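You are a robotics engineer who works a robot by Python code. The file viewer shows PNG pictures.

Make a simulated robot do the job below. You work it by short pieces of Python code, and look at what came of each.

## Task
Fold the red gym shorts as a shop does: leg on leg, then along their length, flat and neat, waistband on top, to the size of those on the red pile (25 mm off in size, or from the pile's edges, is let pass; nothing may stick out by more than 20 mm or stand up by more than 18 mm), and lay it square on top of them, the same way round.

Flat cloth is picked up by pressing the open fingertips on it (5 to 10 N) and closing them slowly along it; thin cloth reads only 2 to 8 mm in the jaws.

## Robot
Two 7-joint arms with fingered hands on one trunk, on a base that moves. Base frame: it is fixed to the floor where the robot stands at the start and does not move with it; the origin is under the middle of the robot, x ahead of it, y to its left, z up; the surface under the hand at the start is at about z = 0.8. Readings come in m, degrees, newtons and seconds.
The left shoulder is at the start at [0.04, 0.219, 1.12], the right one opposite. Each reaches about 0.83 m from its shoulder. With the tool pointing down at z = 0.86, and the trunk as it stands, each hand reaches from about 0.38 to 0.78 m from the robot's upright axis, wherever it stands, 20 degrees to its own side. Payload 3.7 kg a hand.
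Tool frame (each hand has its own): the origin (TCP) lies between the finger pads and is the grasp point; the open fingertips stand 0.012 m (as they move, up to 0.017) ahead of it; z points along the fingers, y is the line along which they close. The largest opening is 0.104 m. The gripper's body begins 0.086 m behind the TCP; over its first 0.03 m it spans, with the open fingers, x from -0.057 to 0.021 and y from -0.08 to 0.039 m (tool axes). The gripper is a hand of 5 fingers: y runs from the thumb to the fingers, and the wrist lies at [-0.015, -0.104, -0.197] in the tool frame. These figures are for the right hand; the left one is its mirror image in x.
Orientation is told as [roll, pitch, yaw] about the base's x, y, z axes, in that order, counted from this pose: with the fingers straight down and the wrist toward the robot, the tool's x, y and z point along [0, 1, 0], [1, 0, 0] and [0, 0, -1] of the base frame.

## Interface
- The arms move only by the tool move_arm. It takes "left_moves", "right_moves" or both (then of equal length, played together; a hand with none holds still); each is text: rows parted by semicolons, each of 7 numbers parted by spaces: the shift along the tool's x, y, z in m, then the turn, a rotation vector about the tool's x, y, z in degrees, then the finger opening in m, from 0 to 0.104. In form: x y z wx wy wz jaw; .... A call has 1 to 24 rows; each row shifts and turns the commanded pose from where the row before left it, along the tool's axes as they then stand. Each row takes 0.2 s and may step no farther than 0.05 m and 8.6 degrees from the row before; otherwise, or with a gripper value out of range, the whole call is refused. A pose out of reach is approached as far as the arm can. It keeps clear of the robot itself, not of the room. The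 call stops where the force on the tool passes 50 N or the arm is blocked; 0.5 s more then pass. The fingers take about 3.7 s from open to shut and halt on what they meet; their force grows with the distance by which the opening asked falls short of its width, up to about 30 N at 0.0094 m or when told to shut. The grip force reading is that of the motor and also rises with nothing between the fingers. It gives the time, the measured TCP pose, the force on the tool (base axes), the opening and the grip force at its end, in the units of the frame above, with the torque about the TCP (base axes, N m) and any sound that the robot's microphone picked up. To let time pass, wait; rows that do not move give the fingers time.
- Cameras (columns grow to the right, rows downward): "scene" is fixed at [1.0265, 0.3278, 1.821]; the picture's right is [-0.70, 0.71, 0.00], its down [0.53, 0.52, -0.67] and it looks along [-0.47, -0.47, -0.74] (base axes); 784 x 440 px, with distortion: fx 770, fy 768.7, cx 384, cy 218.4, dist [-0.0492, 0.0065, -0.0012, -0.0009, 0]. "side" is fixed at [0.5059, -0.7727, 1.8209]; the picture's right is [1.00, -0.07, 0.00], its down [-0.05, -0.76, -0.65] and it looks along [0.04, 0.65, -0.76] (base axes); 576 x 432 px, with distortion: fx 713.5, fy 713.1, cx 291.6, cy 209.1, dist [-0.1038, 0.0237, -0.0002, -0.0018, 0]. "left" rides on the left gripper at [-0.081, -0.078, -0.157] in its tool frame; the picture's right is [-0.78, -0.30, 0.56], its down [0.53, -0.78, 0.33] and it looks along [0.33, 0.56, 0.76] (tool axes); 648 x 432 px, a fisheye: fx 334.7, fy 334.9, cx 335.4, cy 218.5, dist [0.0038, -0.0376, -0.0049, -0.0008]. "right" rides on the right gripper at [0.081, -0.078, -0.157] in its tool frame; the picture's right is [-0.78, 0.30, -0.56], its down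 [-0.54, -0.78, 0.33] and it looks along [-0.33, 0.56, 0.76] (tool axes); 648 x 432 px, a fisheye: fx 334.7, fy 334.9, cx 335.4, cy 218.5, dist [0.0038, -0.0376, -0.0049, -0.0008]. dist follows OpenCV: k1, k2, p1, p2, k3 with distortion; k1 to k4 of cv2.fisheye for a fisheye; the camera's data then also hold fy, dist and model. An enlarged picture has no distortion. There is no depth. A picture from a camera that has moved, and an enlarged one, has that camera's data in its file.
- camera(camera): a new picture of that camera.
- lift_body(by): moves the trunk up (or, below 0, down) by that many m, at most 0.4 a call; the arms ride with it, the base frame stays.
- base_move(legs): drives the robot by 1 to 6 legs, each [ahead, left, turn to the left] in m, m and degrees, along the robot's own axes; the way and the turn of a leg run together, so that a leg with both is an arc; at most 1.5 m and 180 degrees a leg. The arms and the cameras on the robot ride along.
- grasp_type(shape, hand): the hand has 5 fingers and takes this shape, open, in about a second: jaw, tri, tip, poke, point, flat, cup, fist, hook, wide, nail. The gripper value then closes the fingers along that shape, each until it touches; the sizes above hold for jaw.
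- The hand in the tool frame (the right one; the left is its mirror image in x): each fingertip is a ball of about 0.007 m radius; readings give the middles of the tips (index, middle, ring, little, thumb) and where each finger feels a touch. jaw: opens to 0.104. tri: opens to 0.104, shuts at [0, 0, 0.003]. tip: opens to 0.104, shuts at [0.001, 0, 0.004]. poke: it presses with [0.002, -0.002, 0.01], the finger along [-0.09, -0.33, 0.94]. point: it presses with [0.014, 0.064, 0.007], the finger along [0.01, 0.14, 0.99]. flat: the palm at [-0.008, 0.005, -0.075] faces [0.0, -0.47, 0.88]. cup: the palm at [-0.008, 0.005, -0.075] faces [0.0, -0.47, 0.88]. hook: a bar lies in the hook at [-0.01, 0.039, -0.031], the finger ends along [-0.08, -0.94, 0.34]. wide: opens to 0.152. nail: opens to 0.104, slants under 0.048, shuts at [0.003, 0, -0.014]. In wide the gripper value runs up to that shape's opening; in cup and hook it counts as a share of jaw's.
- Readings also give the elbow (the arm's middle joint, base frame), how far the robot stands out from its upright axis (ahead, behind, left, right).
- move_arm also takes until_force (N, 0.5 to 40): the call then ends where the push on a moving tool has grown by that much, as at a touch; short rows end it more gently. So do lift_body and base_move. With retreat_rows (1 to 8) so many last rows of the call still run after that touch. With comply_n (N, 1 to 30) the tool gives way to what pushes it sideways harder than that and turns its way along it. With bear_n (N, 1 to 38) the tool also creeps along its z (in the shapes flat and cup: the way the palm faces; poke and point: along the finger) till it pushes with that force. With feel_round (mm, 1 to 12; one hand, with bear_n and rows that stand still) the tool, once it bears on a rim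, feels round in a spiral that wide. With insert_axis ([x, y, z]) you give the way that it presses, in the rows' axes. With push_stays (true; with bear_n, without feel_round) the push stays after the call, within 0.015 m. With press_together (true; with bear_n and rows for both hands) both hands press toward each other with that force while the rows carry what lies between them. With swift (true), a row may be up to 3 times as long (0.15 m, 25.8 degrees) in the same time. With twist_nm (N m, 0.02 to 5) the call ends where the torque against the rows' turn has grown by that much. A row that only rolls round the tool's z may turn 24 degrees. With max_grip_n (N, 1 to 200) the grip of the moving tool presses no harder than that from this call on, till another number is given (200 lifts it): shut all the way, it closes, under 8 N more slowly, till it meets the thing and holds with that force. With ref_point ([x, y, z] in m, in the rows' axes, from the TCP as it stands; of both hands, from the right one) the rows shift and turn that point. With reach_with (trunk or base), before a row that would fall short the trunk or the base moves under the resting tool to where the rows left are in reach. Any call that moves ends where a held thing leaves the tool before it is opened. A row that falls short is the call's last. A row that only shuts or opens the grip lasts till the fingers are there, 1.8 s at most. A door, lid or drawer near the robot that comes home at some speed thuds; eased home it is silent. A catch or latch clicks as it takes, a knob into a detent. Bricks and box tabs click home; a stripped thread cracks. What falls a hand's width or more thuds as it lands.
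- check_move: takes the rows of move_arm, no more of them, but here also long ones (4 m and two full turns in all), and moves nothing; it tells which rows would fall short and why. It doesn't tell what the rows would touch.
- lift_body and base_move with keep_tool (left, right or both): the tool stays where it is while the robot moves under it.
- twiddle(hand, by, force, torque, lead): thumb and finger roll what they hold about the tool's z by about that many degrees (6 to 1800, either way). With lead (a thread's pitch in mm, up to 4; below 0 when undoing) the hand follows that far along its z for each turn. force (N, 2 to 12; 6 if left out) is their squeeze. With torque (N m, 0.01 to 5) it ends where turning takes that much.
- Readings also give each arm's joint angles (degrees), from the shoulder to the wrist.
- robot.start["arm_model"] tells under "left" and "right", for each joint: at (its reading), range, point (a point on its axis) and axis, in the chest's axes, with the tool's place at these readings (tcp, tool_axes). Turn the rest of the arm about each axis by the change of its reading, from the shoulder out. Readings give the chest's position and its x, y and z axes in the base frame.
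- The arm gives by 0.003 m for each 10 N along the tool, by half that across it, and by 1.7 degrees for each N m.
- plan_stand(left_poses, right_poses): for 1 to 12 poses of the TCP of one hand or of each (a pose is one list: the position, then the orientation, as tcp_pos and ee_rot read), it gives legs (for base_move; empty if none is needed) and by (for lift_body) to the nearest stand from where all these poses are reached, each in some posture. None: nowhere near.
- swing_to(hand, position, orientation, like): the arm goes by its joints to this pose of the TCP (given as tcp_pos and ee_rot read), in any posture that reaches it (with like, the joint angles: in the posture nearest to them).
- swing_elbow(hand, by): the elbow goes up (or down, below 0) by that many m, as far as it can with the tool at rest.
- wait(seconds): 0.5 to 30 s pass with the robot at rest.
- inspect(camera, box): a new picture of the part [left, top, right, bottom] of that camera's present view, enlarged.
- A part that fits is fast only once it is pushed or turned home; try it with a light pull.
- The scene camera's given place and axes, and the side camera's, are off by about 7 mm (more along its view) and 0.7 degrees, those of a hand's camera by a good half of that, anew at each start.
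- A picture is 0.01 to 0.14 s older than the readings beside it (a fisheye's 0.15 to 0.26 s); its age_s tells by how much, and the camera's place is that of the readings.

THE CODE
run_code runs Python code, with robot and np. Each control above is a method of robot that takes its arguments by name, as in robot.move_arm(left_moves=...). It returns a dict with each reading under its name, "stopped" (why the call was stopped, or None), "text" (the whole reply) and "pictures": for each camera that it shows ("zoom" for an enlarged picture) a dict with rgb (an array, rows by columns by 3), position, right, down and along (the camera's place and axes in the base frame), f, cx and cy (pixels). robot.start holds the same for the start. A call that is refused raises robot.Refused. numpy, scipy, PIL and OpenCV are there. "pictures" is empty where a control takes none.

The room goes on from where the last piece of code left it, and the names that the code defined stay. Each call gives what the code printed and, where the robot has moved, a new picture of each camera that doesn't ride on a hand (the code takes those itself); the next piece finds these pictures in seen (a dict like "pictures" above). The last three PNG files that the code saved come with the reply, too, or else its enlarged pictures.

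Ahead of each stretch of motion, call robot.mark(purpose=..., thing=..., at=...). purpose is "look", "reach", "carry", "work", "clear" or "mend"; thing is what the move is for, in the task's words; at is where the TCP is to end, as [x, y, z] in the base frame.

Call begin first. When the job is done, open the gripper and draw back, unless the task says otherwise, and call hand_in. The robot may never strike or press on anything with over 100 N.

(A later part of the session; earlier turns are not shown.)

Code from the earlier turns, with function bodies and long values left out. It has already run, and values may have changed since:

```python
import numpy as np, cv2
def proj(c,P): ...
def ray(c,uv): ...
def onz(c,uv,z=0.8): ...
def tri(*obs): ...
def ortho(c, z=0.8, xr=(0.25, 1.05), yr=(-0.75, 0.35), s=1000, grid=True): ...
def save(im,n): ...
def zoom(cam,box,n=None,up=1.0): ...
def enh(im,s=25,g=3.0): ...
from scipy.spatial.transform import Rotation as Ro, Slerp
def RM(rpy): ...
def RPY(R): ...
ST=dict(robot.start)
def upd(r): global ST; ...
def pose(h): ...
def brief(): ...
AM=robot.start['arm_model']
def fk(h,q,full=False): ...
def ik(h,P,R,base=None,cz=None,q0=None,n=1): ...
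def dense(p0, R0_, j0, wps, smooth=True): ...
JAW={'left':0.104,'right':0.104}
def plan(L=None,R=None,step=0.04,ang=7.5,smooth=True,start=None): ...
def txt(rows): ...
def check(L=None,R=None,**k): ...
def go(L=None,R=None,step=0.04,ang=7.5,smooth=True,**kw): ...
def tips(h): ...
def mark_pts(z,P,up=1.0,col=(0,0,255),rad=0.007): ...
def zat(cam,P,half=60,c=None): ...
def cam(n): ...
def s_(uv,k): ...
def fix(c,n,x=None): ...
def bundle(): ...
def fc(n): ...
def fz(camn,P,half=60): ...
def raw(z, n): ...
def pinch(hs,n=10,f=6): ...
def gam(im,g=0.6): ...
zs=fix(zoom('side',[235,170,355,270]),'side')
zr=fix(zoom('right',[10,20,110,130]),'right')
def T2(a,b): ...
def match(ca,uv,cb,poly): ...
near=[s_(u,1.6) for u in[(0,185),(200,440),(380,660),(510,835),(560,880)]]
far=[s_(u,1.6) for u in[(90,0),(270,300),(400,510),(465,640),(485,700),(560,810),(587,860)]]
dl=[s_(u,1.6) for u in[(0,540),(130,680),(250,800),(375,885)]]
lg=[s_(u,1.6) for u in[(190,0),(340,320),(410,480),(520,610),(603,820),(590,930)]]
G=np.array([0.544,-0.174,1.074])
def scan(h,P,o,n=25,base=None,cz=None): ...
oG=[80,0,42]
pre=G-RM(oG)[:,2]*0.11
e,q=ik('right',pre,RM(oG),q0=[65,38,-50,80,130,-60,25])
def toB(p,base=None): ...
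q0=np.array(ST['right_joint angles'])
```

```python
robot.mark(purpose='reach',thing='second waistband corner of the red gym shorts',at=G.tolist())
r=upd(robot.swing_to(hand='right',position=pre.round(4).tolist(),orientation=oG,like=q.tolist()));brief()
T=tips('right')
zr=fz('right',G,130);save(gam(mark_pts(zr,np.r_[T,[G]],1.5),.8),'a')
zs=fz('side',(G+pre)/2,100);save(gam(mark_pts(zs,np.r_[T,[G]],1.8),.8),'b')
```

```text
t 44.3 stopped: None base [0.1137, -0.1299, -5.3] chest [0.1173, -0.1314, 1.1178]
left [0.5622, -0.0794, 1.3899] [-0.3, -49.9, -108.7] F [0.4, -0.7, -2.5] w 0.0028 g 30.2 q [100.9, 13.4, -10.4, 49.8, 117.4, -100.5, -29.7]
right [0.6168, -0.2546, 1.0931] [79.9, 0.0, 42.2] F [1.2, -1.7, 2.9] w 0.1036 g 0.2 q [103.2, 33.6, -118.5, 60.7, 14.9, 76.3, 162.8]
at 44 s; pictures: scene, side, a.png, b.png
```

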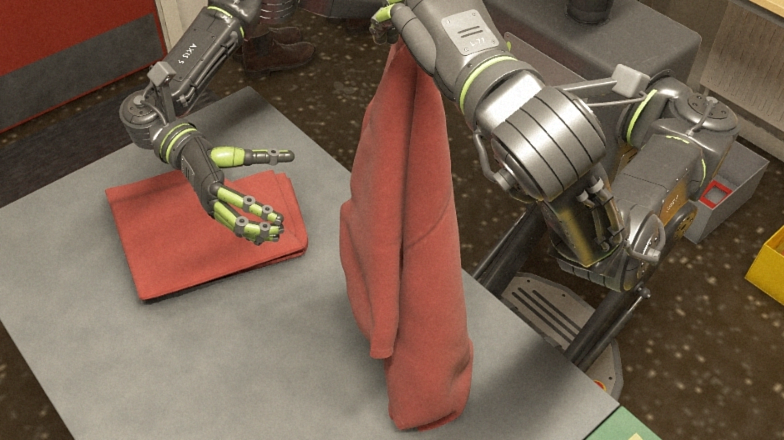

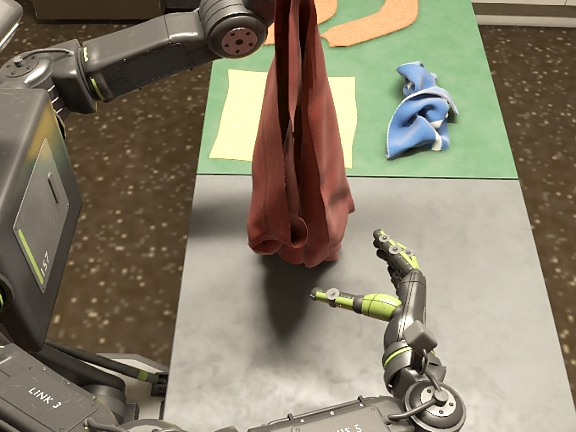

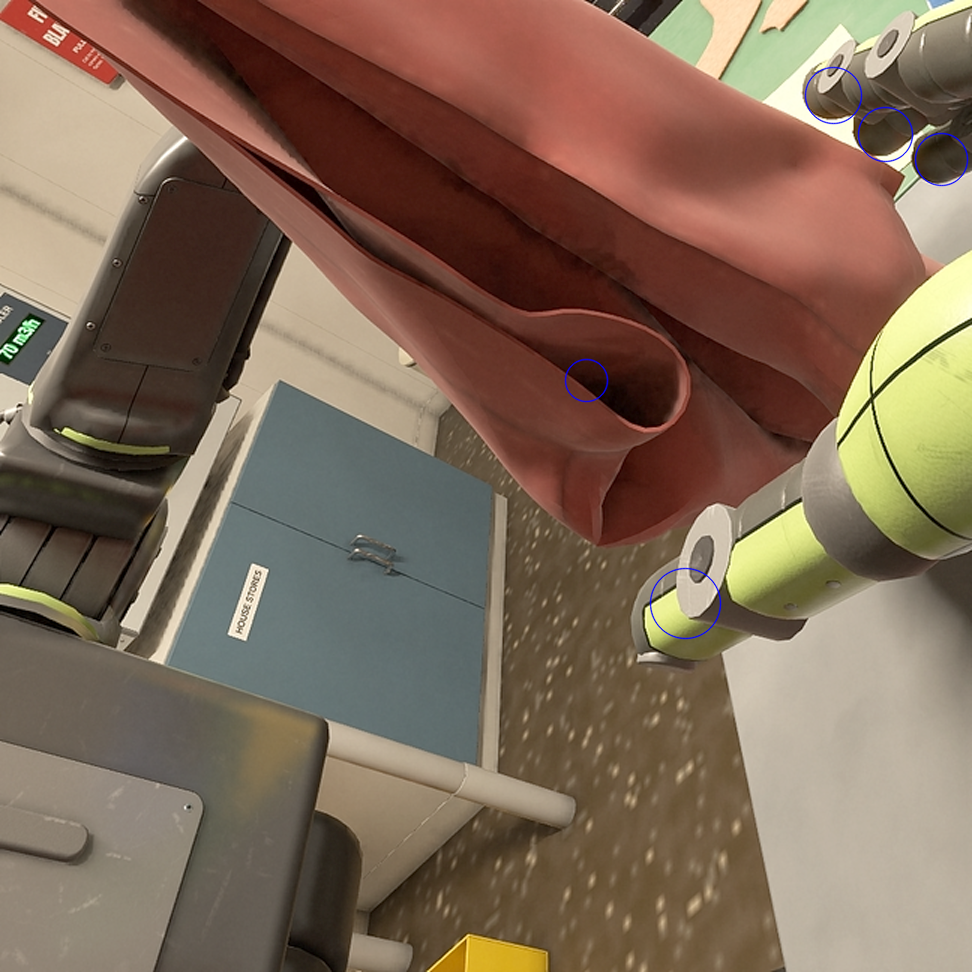

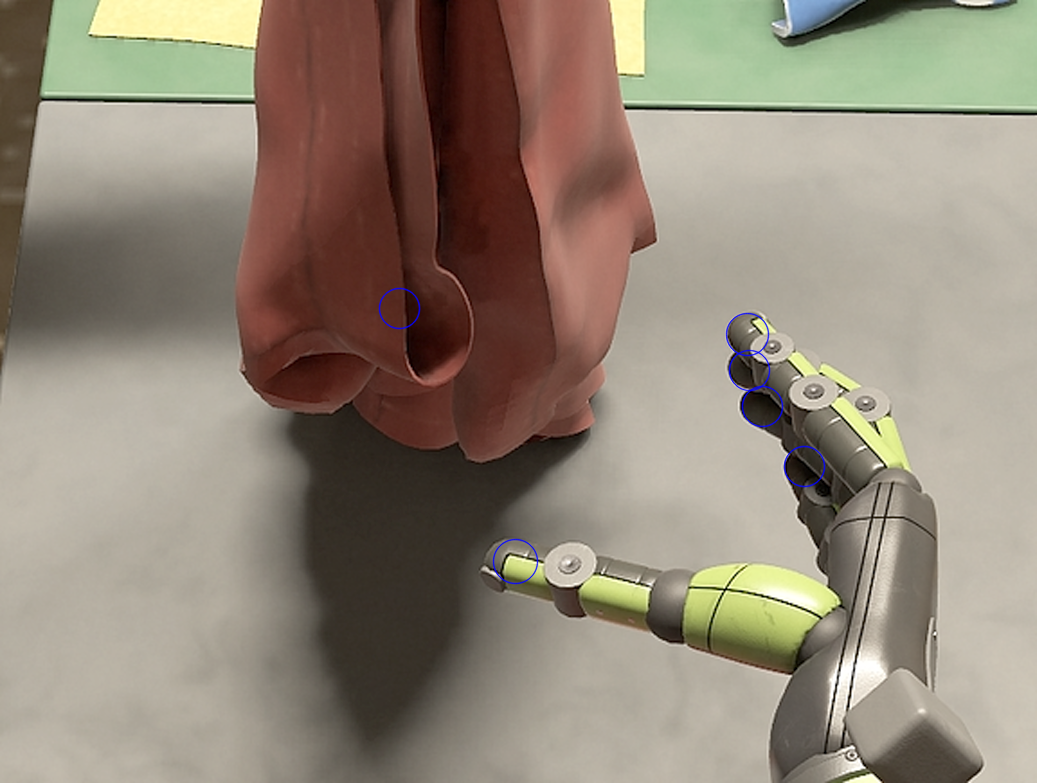

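```python
JAW['right']=0.104
r=check(R=[(G,oG,0.045),([0.56,-0.28,1.2],[40,-20,25],None),([0.62,-0.33,1.33],[0,-40,10],None)])
r=check(R=[(G,oG,0.045),([0.62,-0.33,1.33],[0,-40,10],None),([0.85,-0.33,0.85],[0,-20,10],None)])
def track(h,wps,q0=None,base=None,cz=None,n=4,start=None):
    p,R_=pose(h) if start is None else start;q=np.array(ST[h+'_joint angles'] if q0 is None else q0,float)
    for P,o in wps:
        R1=RM(o) if np.ndim(o)==1 else o;sl=Slerp([0,1],Ro.from_matrix([R_,R1]));w=0
        for t in np.linspace(0,1,n+1)[1:]:
            e,q=ik(h,p+(np.array(P)-p)*t,sl(t).as_matrix(),base,cz,q0=q);w=max(w,e)
        print(np.round(P,2),np.round(RPY(R1)),'worst',w,q);p,R_=np.array(P),R1
    return q
track('right',[(G,oG),([0.56,-0.28,1.2],[40,-20,25]),([0.62,-0.33,1.33],[0,-40,10]),([0.85,-0.33,0.85],[0,-20,10]),([0.5,-0.33,0.82],[0,0,10])])
```

```text
19 rows: right hand would fall short: row 14, 15, 16, 17, 18, 19 (row 14: joint 3, 7 at its end (1 is at the shoulder); short by 0.012 m and 5.0 degrees; another posture of the arm reaches the last pose; with reach_with the robot looks for a place from which the rows are in reach)
right fingertips at the last pose, as now bent (base frame): [[0.664, -0.316, 1.365], [0.669, -0.333, 1.365], [0.669, -0.35, 1.368], [0.658, -0.367, 1.381], [0.576, -0.338, 1.291]]
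41 rows: right hand would fall short: row 15, 16, 17, 18, 19, 20, 21, 22, 23 (row 15: joint 3, 7 at its end (1 is at the shoulder); short by 0.012 m and 3.0 degrees; another posture of the arm reaches the last pose; with reach_with the robot looks for a place from which the rows are in reach)
right fingertips at the last pose, as now bent (base frame): [[0.669, -0.316, 1.363], [0.673, -0.333, 1.363], [0.674, -0.35, 1.366], [0.663, -0.367, 1.38], [0.58, -0.338, 1.29]]
[ 0.54 -0.17  1.07] [80.  0. 42.] worst 0 [ 105.   38. -117.   87.   16.   54.  158.]
[ 0.56 -0.28  1.2 ] [ 40. -20.  25.] worst 0 [ 148.   53. -133.  102.  -11.   35.  168.]
[ 0.62 -0.33  1.33] [ -0. -40.  10.] worst 60.3 [ 167.   37. -145.   90.  -29.   24.  170.]
[ 0.85 -0.33  0.85] [ -0. -20.  10.] worst 58.5 [  97.   11. -145.   49.   62.   -5.   77.]
[ 0.5  -0.33  0.82] [ 0.  0. 10.] worst 0 [ 111.   47. -139.  132.   31.  -50.   96.]
at 44 s; pictures: scene, side
```

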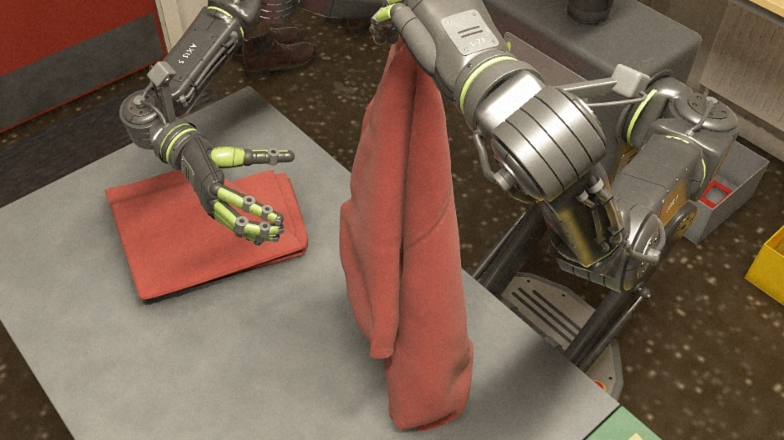

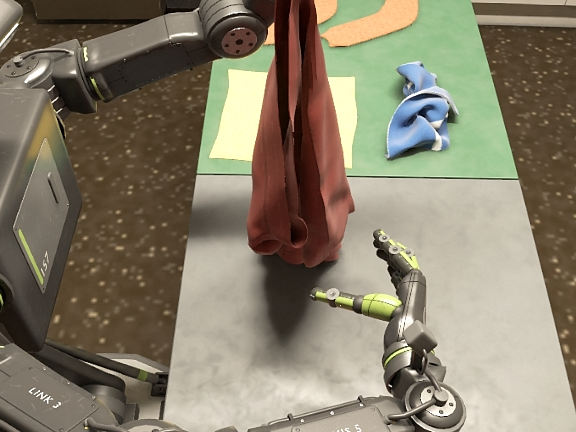

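```python
e,qG=ik('right',G,RM(oG));print(e,qG)
def jpath(h,qa,qb,n=8):
    b=ST['robot x, y, heading'];Rb=Ro.from_euler('z',b[2],degrees=True).as_matrix();out=[]
    for t in np.linspace(0,1,n+1)[1:]:
        P,R_=fk(h,np.array(qa)+(np.array(qb)-qa)*t);out.append((toB(P),Rb@R_))
    return out
def longrows(h,poses,j):
    p,R_=pose(h);rows=[]
    for P,R1 in poses:
        R1=RM(R1) if np.ndim(R1)==1 else R1
        rows.append(np.r_[R_.T@(np.array(P)-p),Ro.from_matrix(R_.T@R1).as_rotvec(degrees=True),j]);p,R_=np.array(P),R1
    return txt(rows)
for P,o,qs in [([0.68,-0.28,1.30],[0,-45,15],[107,31,-60,82,58,-70,30]),([0.62,-0.26,1.15],[20,-45,20],[90,40,-90,100,50,-40,70]),([0.62,-0.26,1.10],[0,-30,15],[90,40,-90,100,50,-40,70])]:
    e,qh=ik('right',P,RM(o),q0=qs);print('target',e,qh)
    jp=jpath('right',qG,qh)
    for P_,R_ in jp: print('   ',P_.round(2),RPY(R_).round())
    print(robot.check_move(right_moves=longrows('right',[(G,oG)]+jp+[([0.70,-0.28,1.33],[0,-45,15]),([0.90,-0.31,1.26],[0,-55,15]),([0.46,-0.27,0.83],[0,-20,25])],0.0))['text'])
```

```text
0.0 [ 105.   38. -118.   87.   16.   54.  158.]
target 0.0 [101.  37. -56.  99.  51. -66.  43.]
    [ 0.59 -0.15  1.12] [ 73. -16.  31.]
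    [ 0.63 -0.14  1.16] [ 67. -30.  21.]
    [ 0.67 -0.14  1.21] [ 62. -40.  12.]
    [ 0.7  -0.16  1.25] [ 55. -48.   5.]
    [ 0.71 -0.18  1.27] [ 45. -52.   1.]
    [ 0.71 -0.21  1.29] [ 32. -53.   2.]
    [ 0.7  -0.25  1.3 ] [ 16. -51.   7.]
    [ 0.68 -0.28  1.3 ] [  1. -45.  14.]
every row is in reach
right fingertips at the last pose, as now bent (base frame): [[0.507, -0.24, 0.847], [0.515, -0.255, 0.846], [0.521, -0.271, 0.85], [0.52, -0.288, 0.867], [0.409, -0.292, 0.808]]
target 0.0 [ 98.  60. -82. 119.  51. -26.  63.]
    [ 0.57 -0.17  1.1 ] [ 76. -11.  34.]
    [ 0.59 -0.17  1.12] [ 73. -21.  27.]
    [ 0.6  -0.17  1.13] [ 69. -29.  20.]
    [ 0.62 -0.18  1.15] [ 63. -36.  15.]
    [ 0.63 -0.2   1.16] [ 56. -40.  12.]
    [ 0.63 -0.22  1.16] [ 46. -44.  11.]
    [ 0.63 -0.24  1.16] [ 34. -46.  14.]
    [ 0.62 -0.26  1.15] [ 20. -45.  20.]
every row is in reach
right fingertips at the last pose, as now bent (base frame): [[0.507, -0.24, 0.847], [0.516, -0.255, 0.847], [0.521, -0.271, 0.85], [0.52, -0.288, 0.867], [0.41, -0.292, 0.808]]
target 0.0 [104.  48. -86. 123.  47. -63.  68.]
    [ 0.58 -0.16  1.09] [ 74. -10.  32.]
    [ 0.6  -0.15  1.1 ] [ 69. -19.  23.]
    [ 0.63 -0.15  1.11] [ 62. -25.  16.]
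    [ 0.64 -0.15  1.12] [ 53. -30.  11.]
    [ 0.65 -0.17  1.12] [ 43. -33.   8.]
    [ 0.65 -0.19  1.11] [ 30. -34.   9.]
    [ 0.64 -0.23  1.1 ] [ 15. -33.  11.]
    [ 0.62 -0.26  1.09] [ -0. -29.  15.]
every row is in reach
right fingertips at the last pose, as now bent (base frame): [[0.507, -0.24, 0.847], [0.516, -0.255, 0.846], [0.521, -0.271, 0.85], [0.52, -0.288, 0.867], [0.41, -0.292, 0.808]]
at 44 s; pictures: scene, side
```

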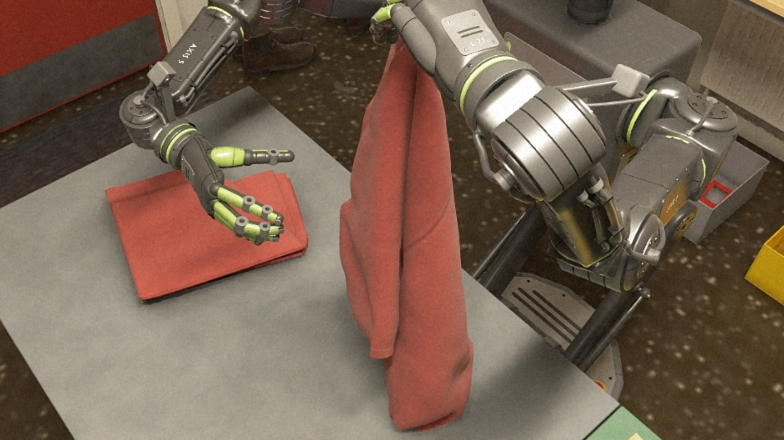

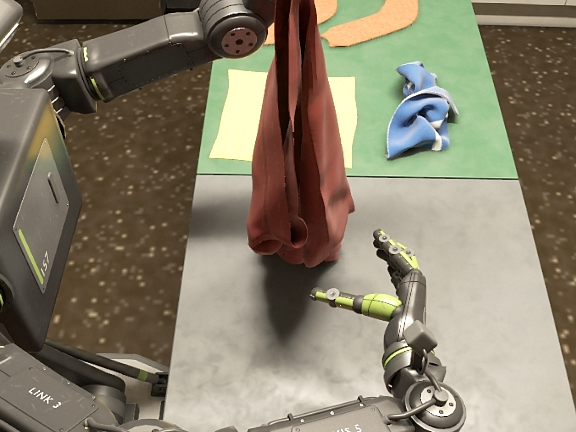

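```python
print('bottom',tri((zr,s_((683,412),1.5)),(zs,s_((430,386),1.8))))
print('kink',tri((zr,s_((525,313),1.5)),(zs,s_((436,262),1.8))))
nearp=[s_(u,1.5) for u in[(400,280),(500,335),(570,385),(620,423),(650,432)]]
farp=[s_(u,1.5) for u in[(525,313),(590,311),(650,330),(680,360),(690,390)]]
print(match(zs,s_((407,335),1.8),zr,nearp),match(zs,s_((471,320),1.8),zr,farp))
zG=RM(oG)[:,2]
r=go(R=[(G-zG*0.055,oG,0.046)],step=0.0055);brief()
T=tips('right');Tg=T+zG*0.055
zr=fz('right',G,110);save(gam(mark_pts(zr,np.r_[T,Tg],1.5),.8),'a')
zs=fz('side',G,70);save(gam(mark_pts(zs,np.r_[T,Tg],1.8),.8),'b')
```

```text
bottom (array([ 0.555 , -0.1858,  1.0467]), array([0.0018, 0.0018]))
kink (array([ 0.5556, -0.1822,  1.1071]), array([0.0005, 0.0005]))
(array([ 0.5458, -0.1879,  1.0765]), np.float64(0.0)) (array([ 0.5687, -0.1772,  1.0694]), np.float64(0.0001))
t 46.9 stopped: None base [0.1137, -0.1299, -5.3] chest [0.1171, -0.1313, 1.1178]
left [0.5622, -0.0793, 1.3898] [-0.3, -49.9, -108.7] F [0.3, -0.5, -2.2] w 0.0028 g 29.9 q [100.9, 13.4, -10.4, 49.8, 117.4, -100.6, -29.7]
right [0.5806, -0.2142, 1.0836] [80.0, 0.0, 41.8] F [1.4, -1.9, 2.8] w 0.0452 g 0.1 q [104.9, 37.4, -118.0, 77.1, 14.7, 63.7, 160.7]
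at 47 s; pictures: scene, side, a.png, b.png
```

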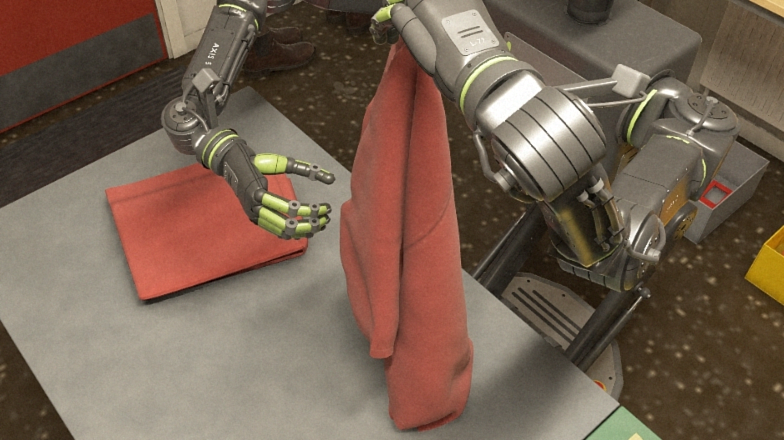

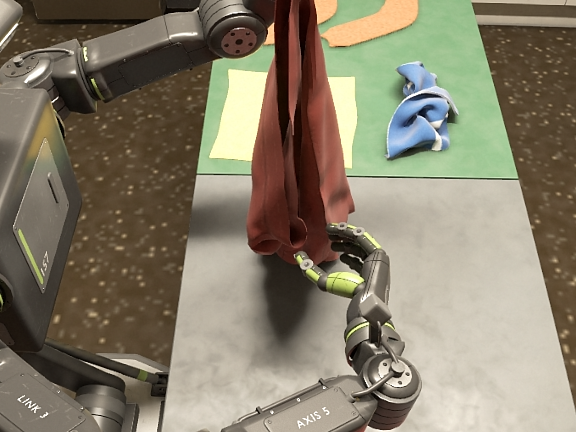

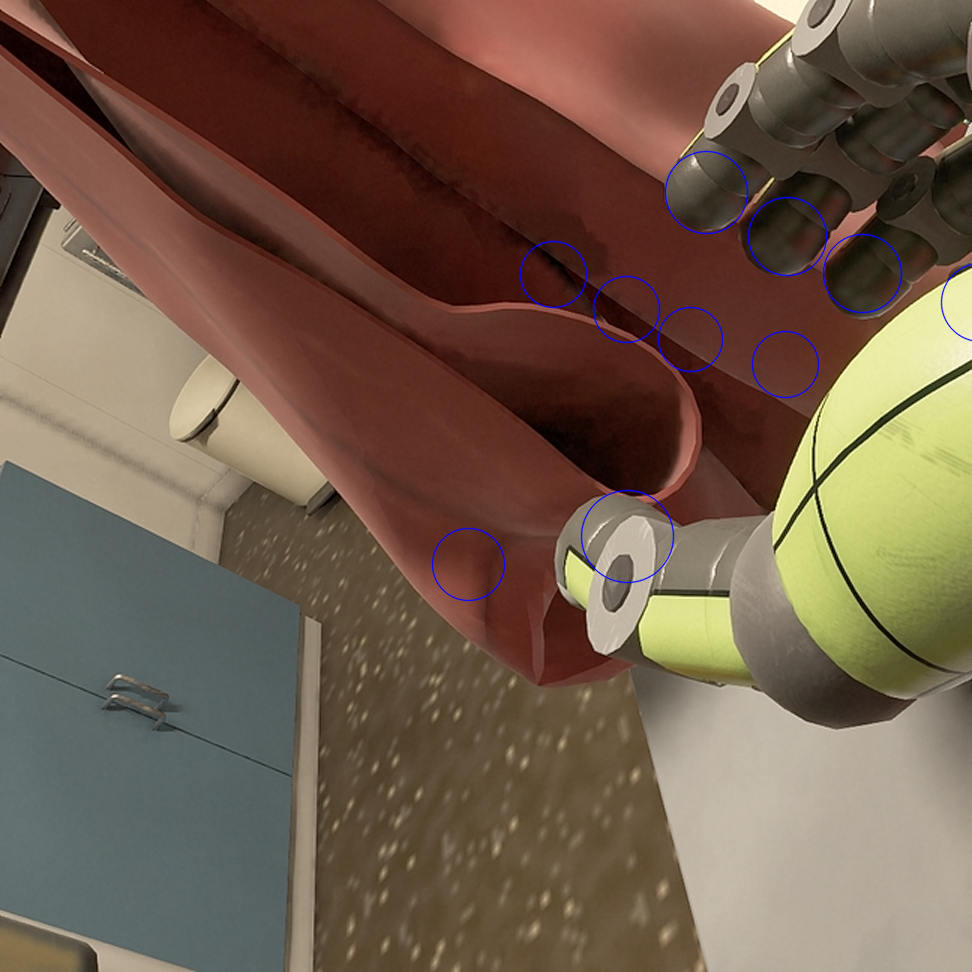

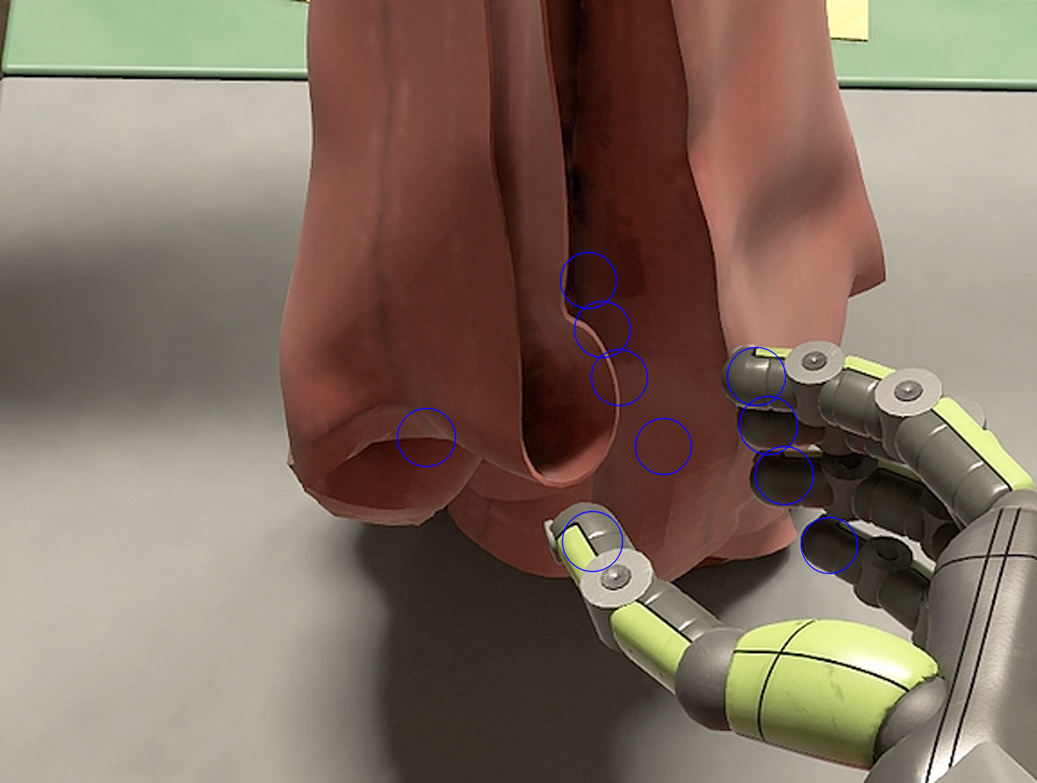

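```python
G=np.array([0.5435,-0.170,1.067])
r=go(R=[(G,oG,0.046)],step=0.012)
zs=fz('side',G,60);save(gam(mark_pts(zs,tips('right'),1.6),.8),'a')
zr=fz('right',G,80);save(gam(mark_pts(zr,tips('right'),1.3),.8),'b')
brief()
```

```text
t 48.5 stopped: None base [0.1137, -0.1299, -5.3] chest [0.1169, -0.1311, 1.1178]
left [0.5622, -0.079, 1.3898] [-0.3, -49.9, -108.7] F [0.2, -0.5, -2.4] w 0.0028 g 29.9 q [100.9, 13.4, -10.4, 49.7, 117.4, -100.6, -29.7]
right [0.5427, -0.1689, 1.0664] [80.0, 0.0, 41.8] F [1.5, -1.6, 3.0] w 0.046 g 0.0 q [104.1, 38.4, -117.0, 89.8, 15.4, 51.9, 157.5]
at 49 s; pictures: scene, side, a.png, b.png
```

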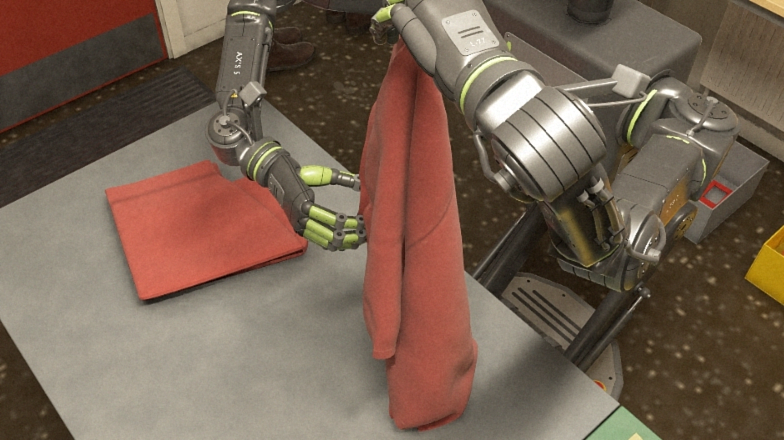

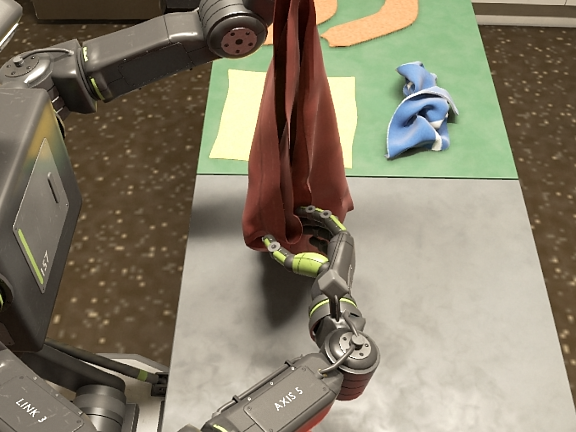

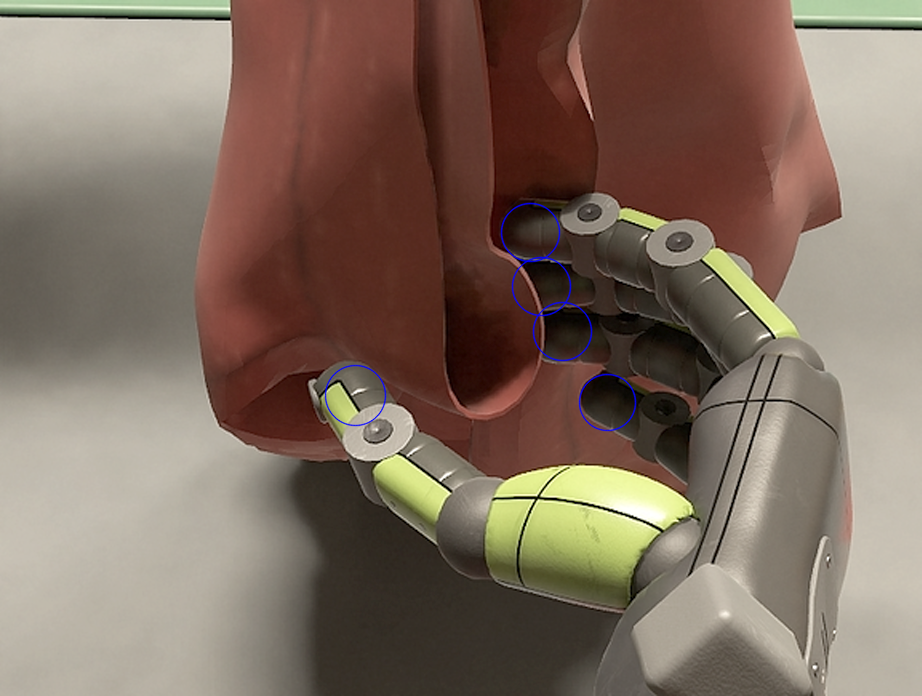

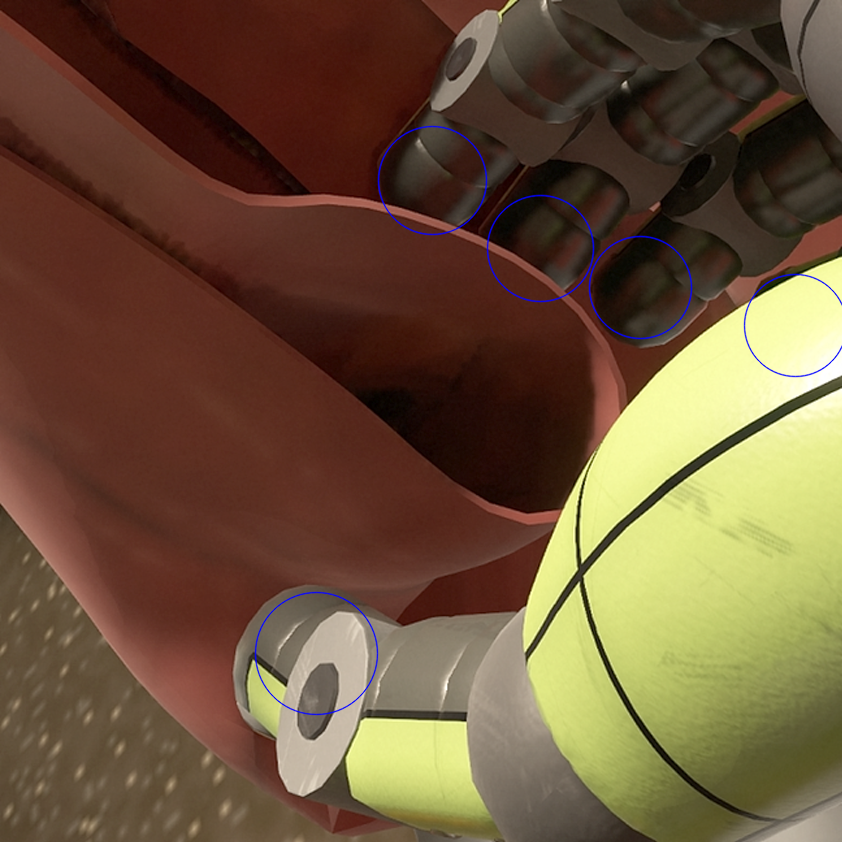

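```python
rows=[[0.001,0,0.001,0,0,0,j] for j in(0.04,0.034,0.028)]+[[0,0,0,0,0,0,j] for j in(0.021,0.014,0.007,0,0,0)]
r=upd(robot.move_arm(right_moves=txt(rows)));JAW['right']=0.0;brief();print(ST['right_fingertips'])
zs=fz('side',G,60);save(gam(mark_pts(zs,tips('right'),1.6),.8),'a')
zr=fz('right',G,80);save(gam(mark_pts(zr,tips('right'),1.3),.8),'b')
```

```text
t 51.5 stopped: None base [0.1137, -0.1299, -5.3] chest [0.117, -0.1312, 1.1178]
left [0.5623, -0.0793, 1.3897] [-0.3, -49.9, -108.7] F [0.3, -0.5, -2.7] w 0.0028 g 29.7 q [100.9, 13.4, -10.4, 49.8, 117.4, -100.6, -29.7]
right [0.5407, -0.1668, 1.0699] [80.0, 0.0, 41.8] F [1.5, -1.8, 3.2] w 0.004 g 29.8 q [104.6, 38.5, -116.8, 90.5, 15.5, 51.3, 157.8]
[[0.0054, 0.011, 0.0044], [-0.0123, 0.0089, 0.0026], [-0.027, 0.0042, -0.0004], [-0.0433, 0.0062, -0.0125], [-0.0017, 0.0027, -0.0022]]
at 52 s; pictures: scene, side, a.png, b.png
```

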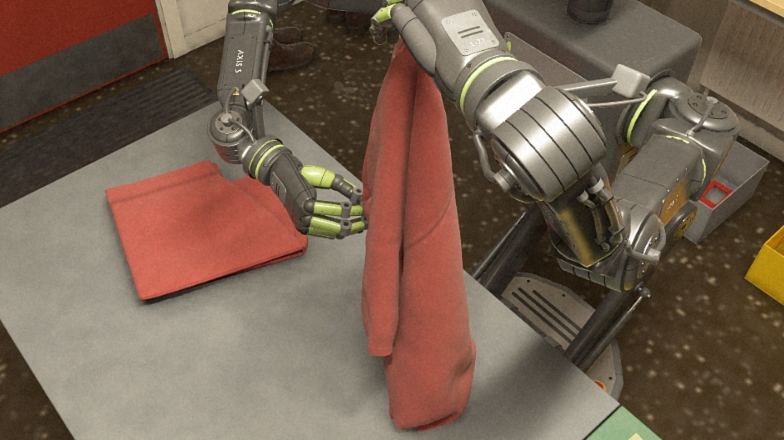

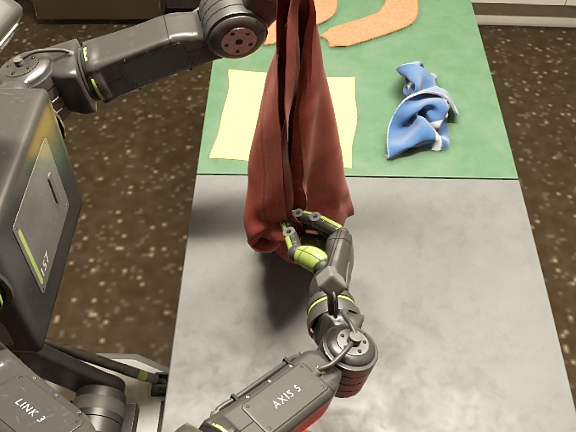

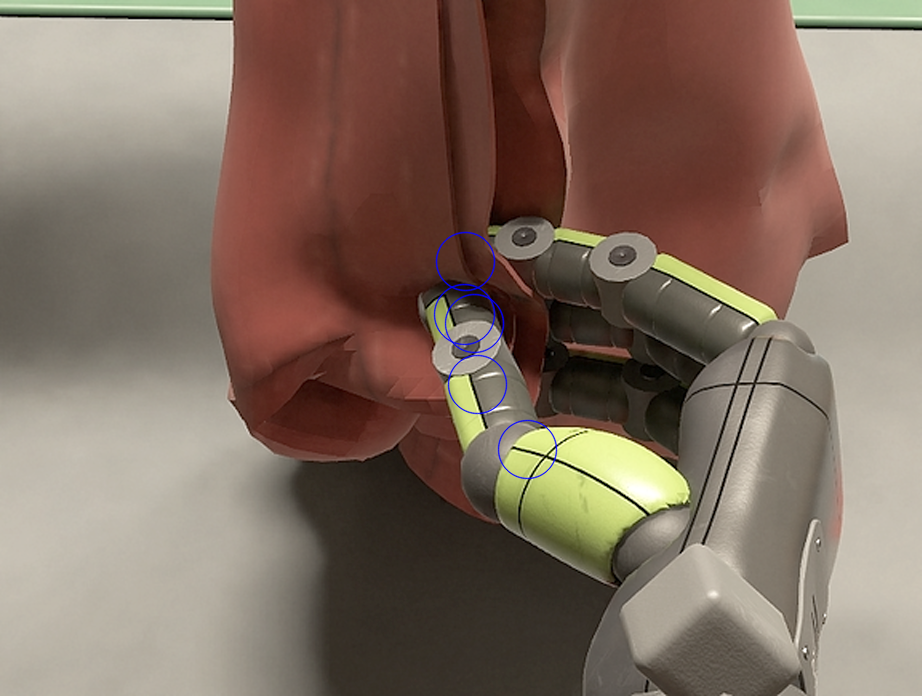

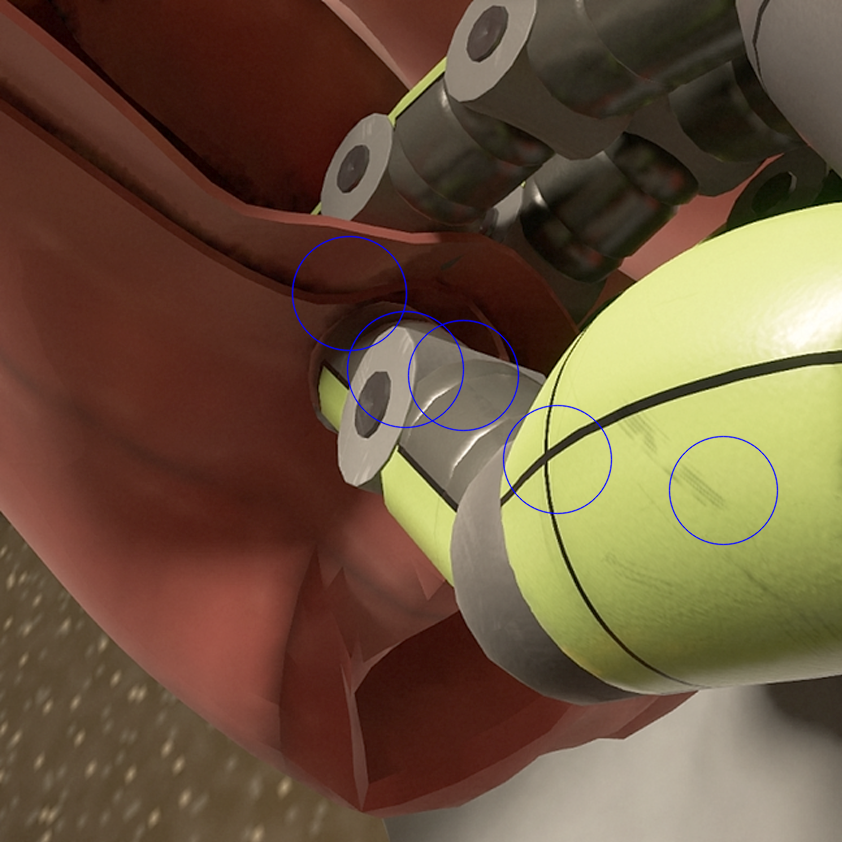

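```python
LW=[([0.60,-0.04,1.41],[0,-50,-87],None),([0.65,0.005,1.41],[0,-48,-64],None),([0.69,0.04,1.38],[0,-46,-42],None),([0.72,0.055,1.34],[0,-45,-20],None)]
RW=[([0.615,-0.19,1.15],[67,-30,21],None),([0.69,-0.23,1.24],[55,-48,5],None),([0.71,-0.255,1.30],[32,-53,2],None),([0.70,-0.275,1.34],[0,-45,12],None)]
check(L=LW,R=RW)
```

```text
17 rows: every row is in reach
left fingertips at the last pose, as now bent (base frame): [[0.723, 0.042, 1.344], [0.734, 0.061, 1.345], [0.731, 0.078, 1.343], [0.73, 0.096, 1.352], [0.721, 0.054, 1.344]]
right fingertips at the last pose, as now bent (base frame): [[0.71, -0.265, 1.343], [0.712, -0.284, 1.342], [0.708, -0.301, 1.34], [0.704, -0.319, 1.35], [0.7, -0.275, 1.342]]
at 53 s; pictures: scene, side
```

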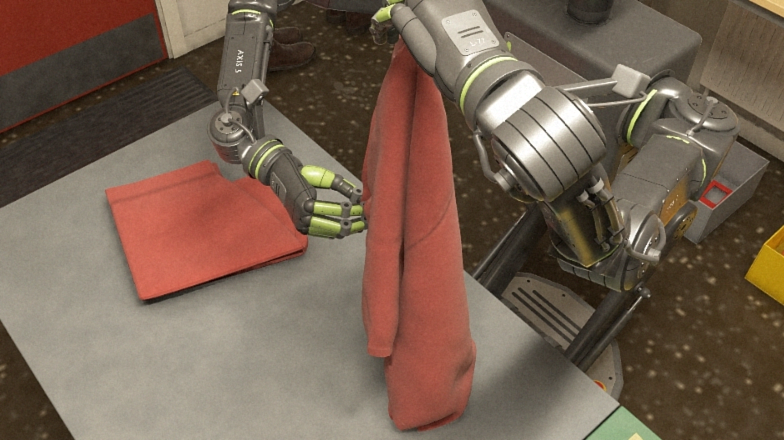

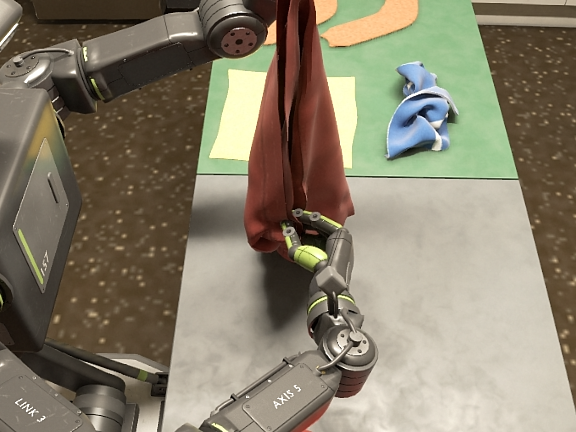

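```python
robot.mark(purpose='work',thing='red gym shorts (spread by the waistband)',at=[0.70,-0.275,1.34])
r=go(L=LW,R=RW,step=0.03,ang=5.5);brief()
Lc=fc('left');Rc=fc('right')
save(gam(np.hstack([Lc['rgb'],Rc['rgb']]),.75),'a')
```

```text
t 57.6 stopped: None base [0.1136, -0.1299, -5.3] chest [0.1161, -0.13, 1.1189]
left [0.7199, 0.056, 1.3396] [-0.5, -45.0, -19.6] F [-0.7, -1.3, -0.7] w 0.0024 g 30.4 q [93.4, 40.4, -31.8, 91.3, 54.6, -75.7, 20.3]
right [0.7008, -0.2738, 1.3403] [0.6, -45.1, 11.4] F [0.6, 2.0, 2.1] w 0.0 g 30.2 q [163.9, 19.5, -146.6, 90.2, 83.0, -15.0, 74.0]
at 58 s; pictures: scene, side, a.png
```

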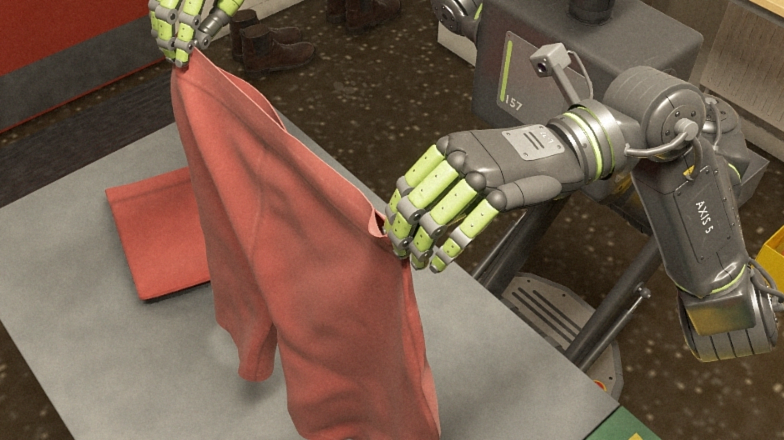

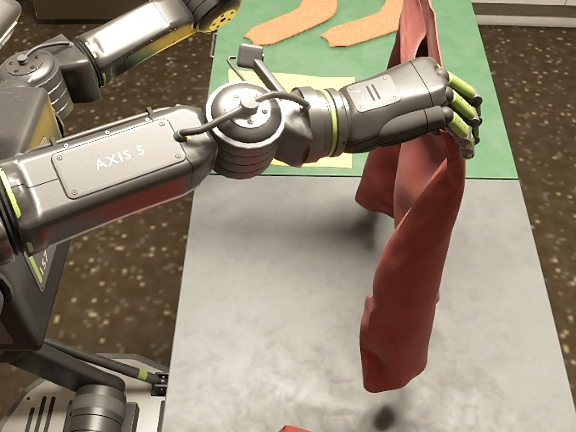

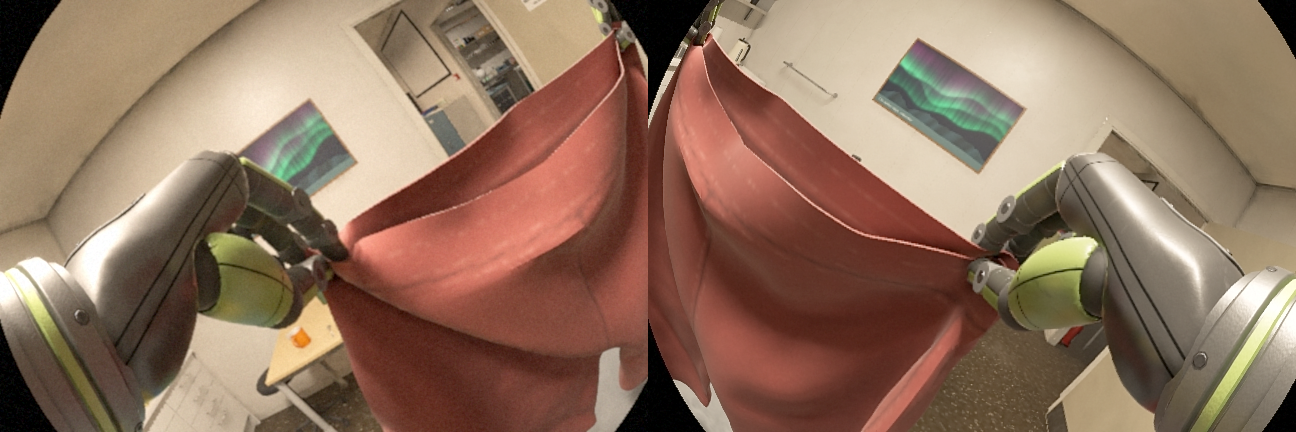

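```python
zr=fz('right',pose('right')[0],55);zl=fz('left',pose('left')[0],55)
save(gam(np.hstack([zl['rgb'],zr['rgb']]),.7),'a')
zs=fix(zoom('side',[300,60,520,420]),'side');save(gam(cv2.resize(zs['rgb'],None,fx=2,fy=2),.75),'b')
zc_=fix(zoom('scene',[150,40,460,440]),'scene');save(cv2.resize(zc_['rgb'],None,fx=1.7,fy=1.7),'c')
```

```text
at 61 s; pictures: a.png, b.png, c.png
```

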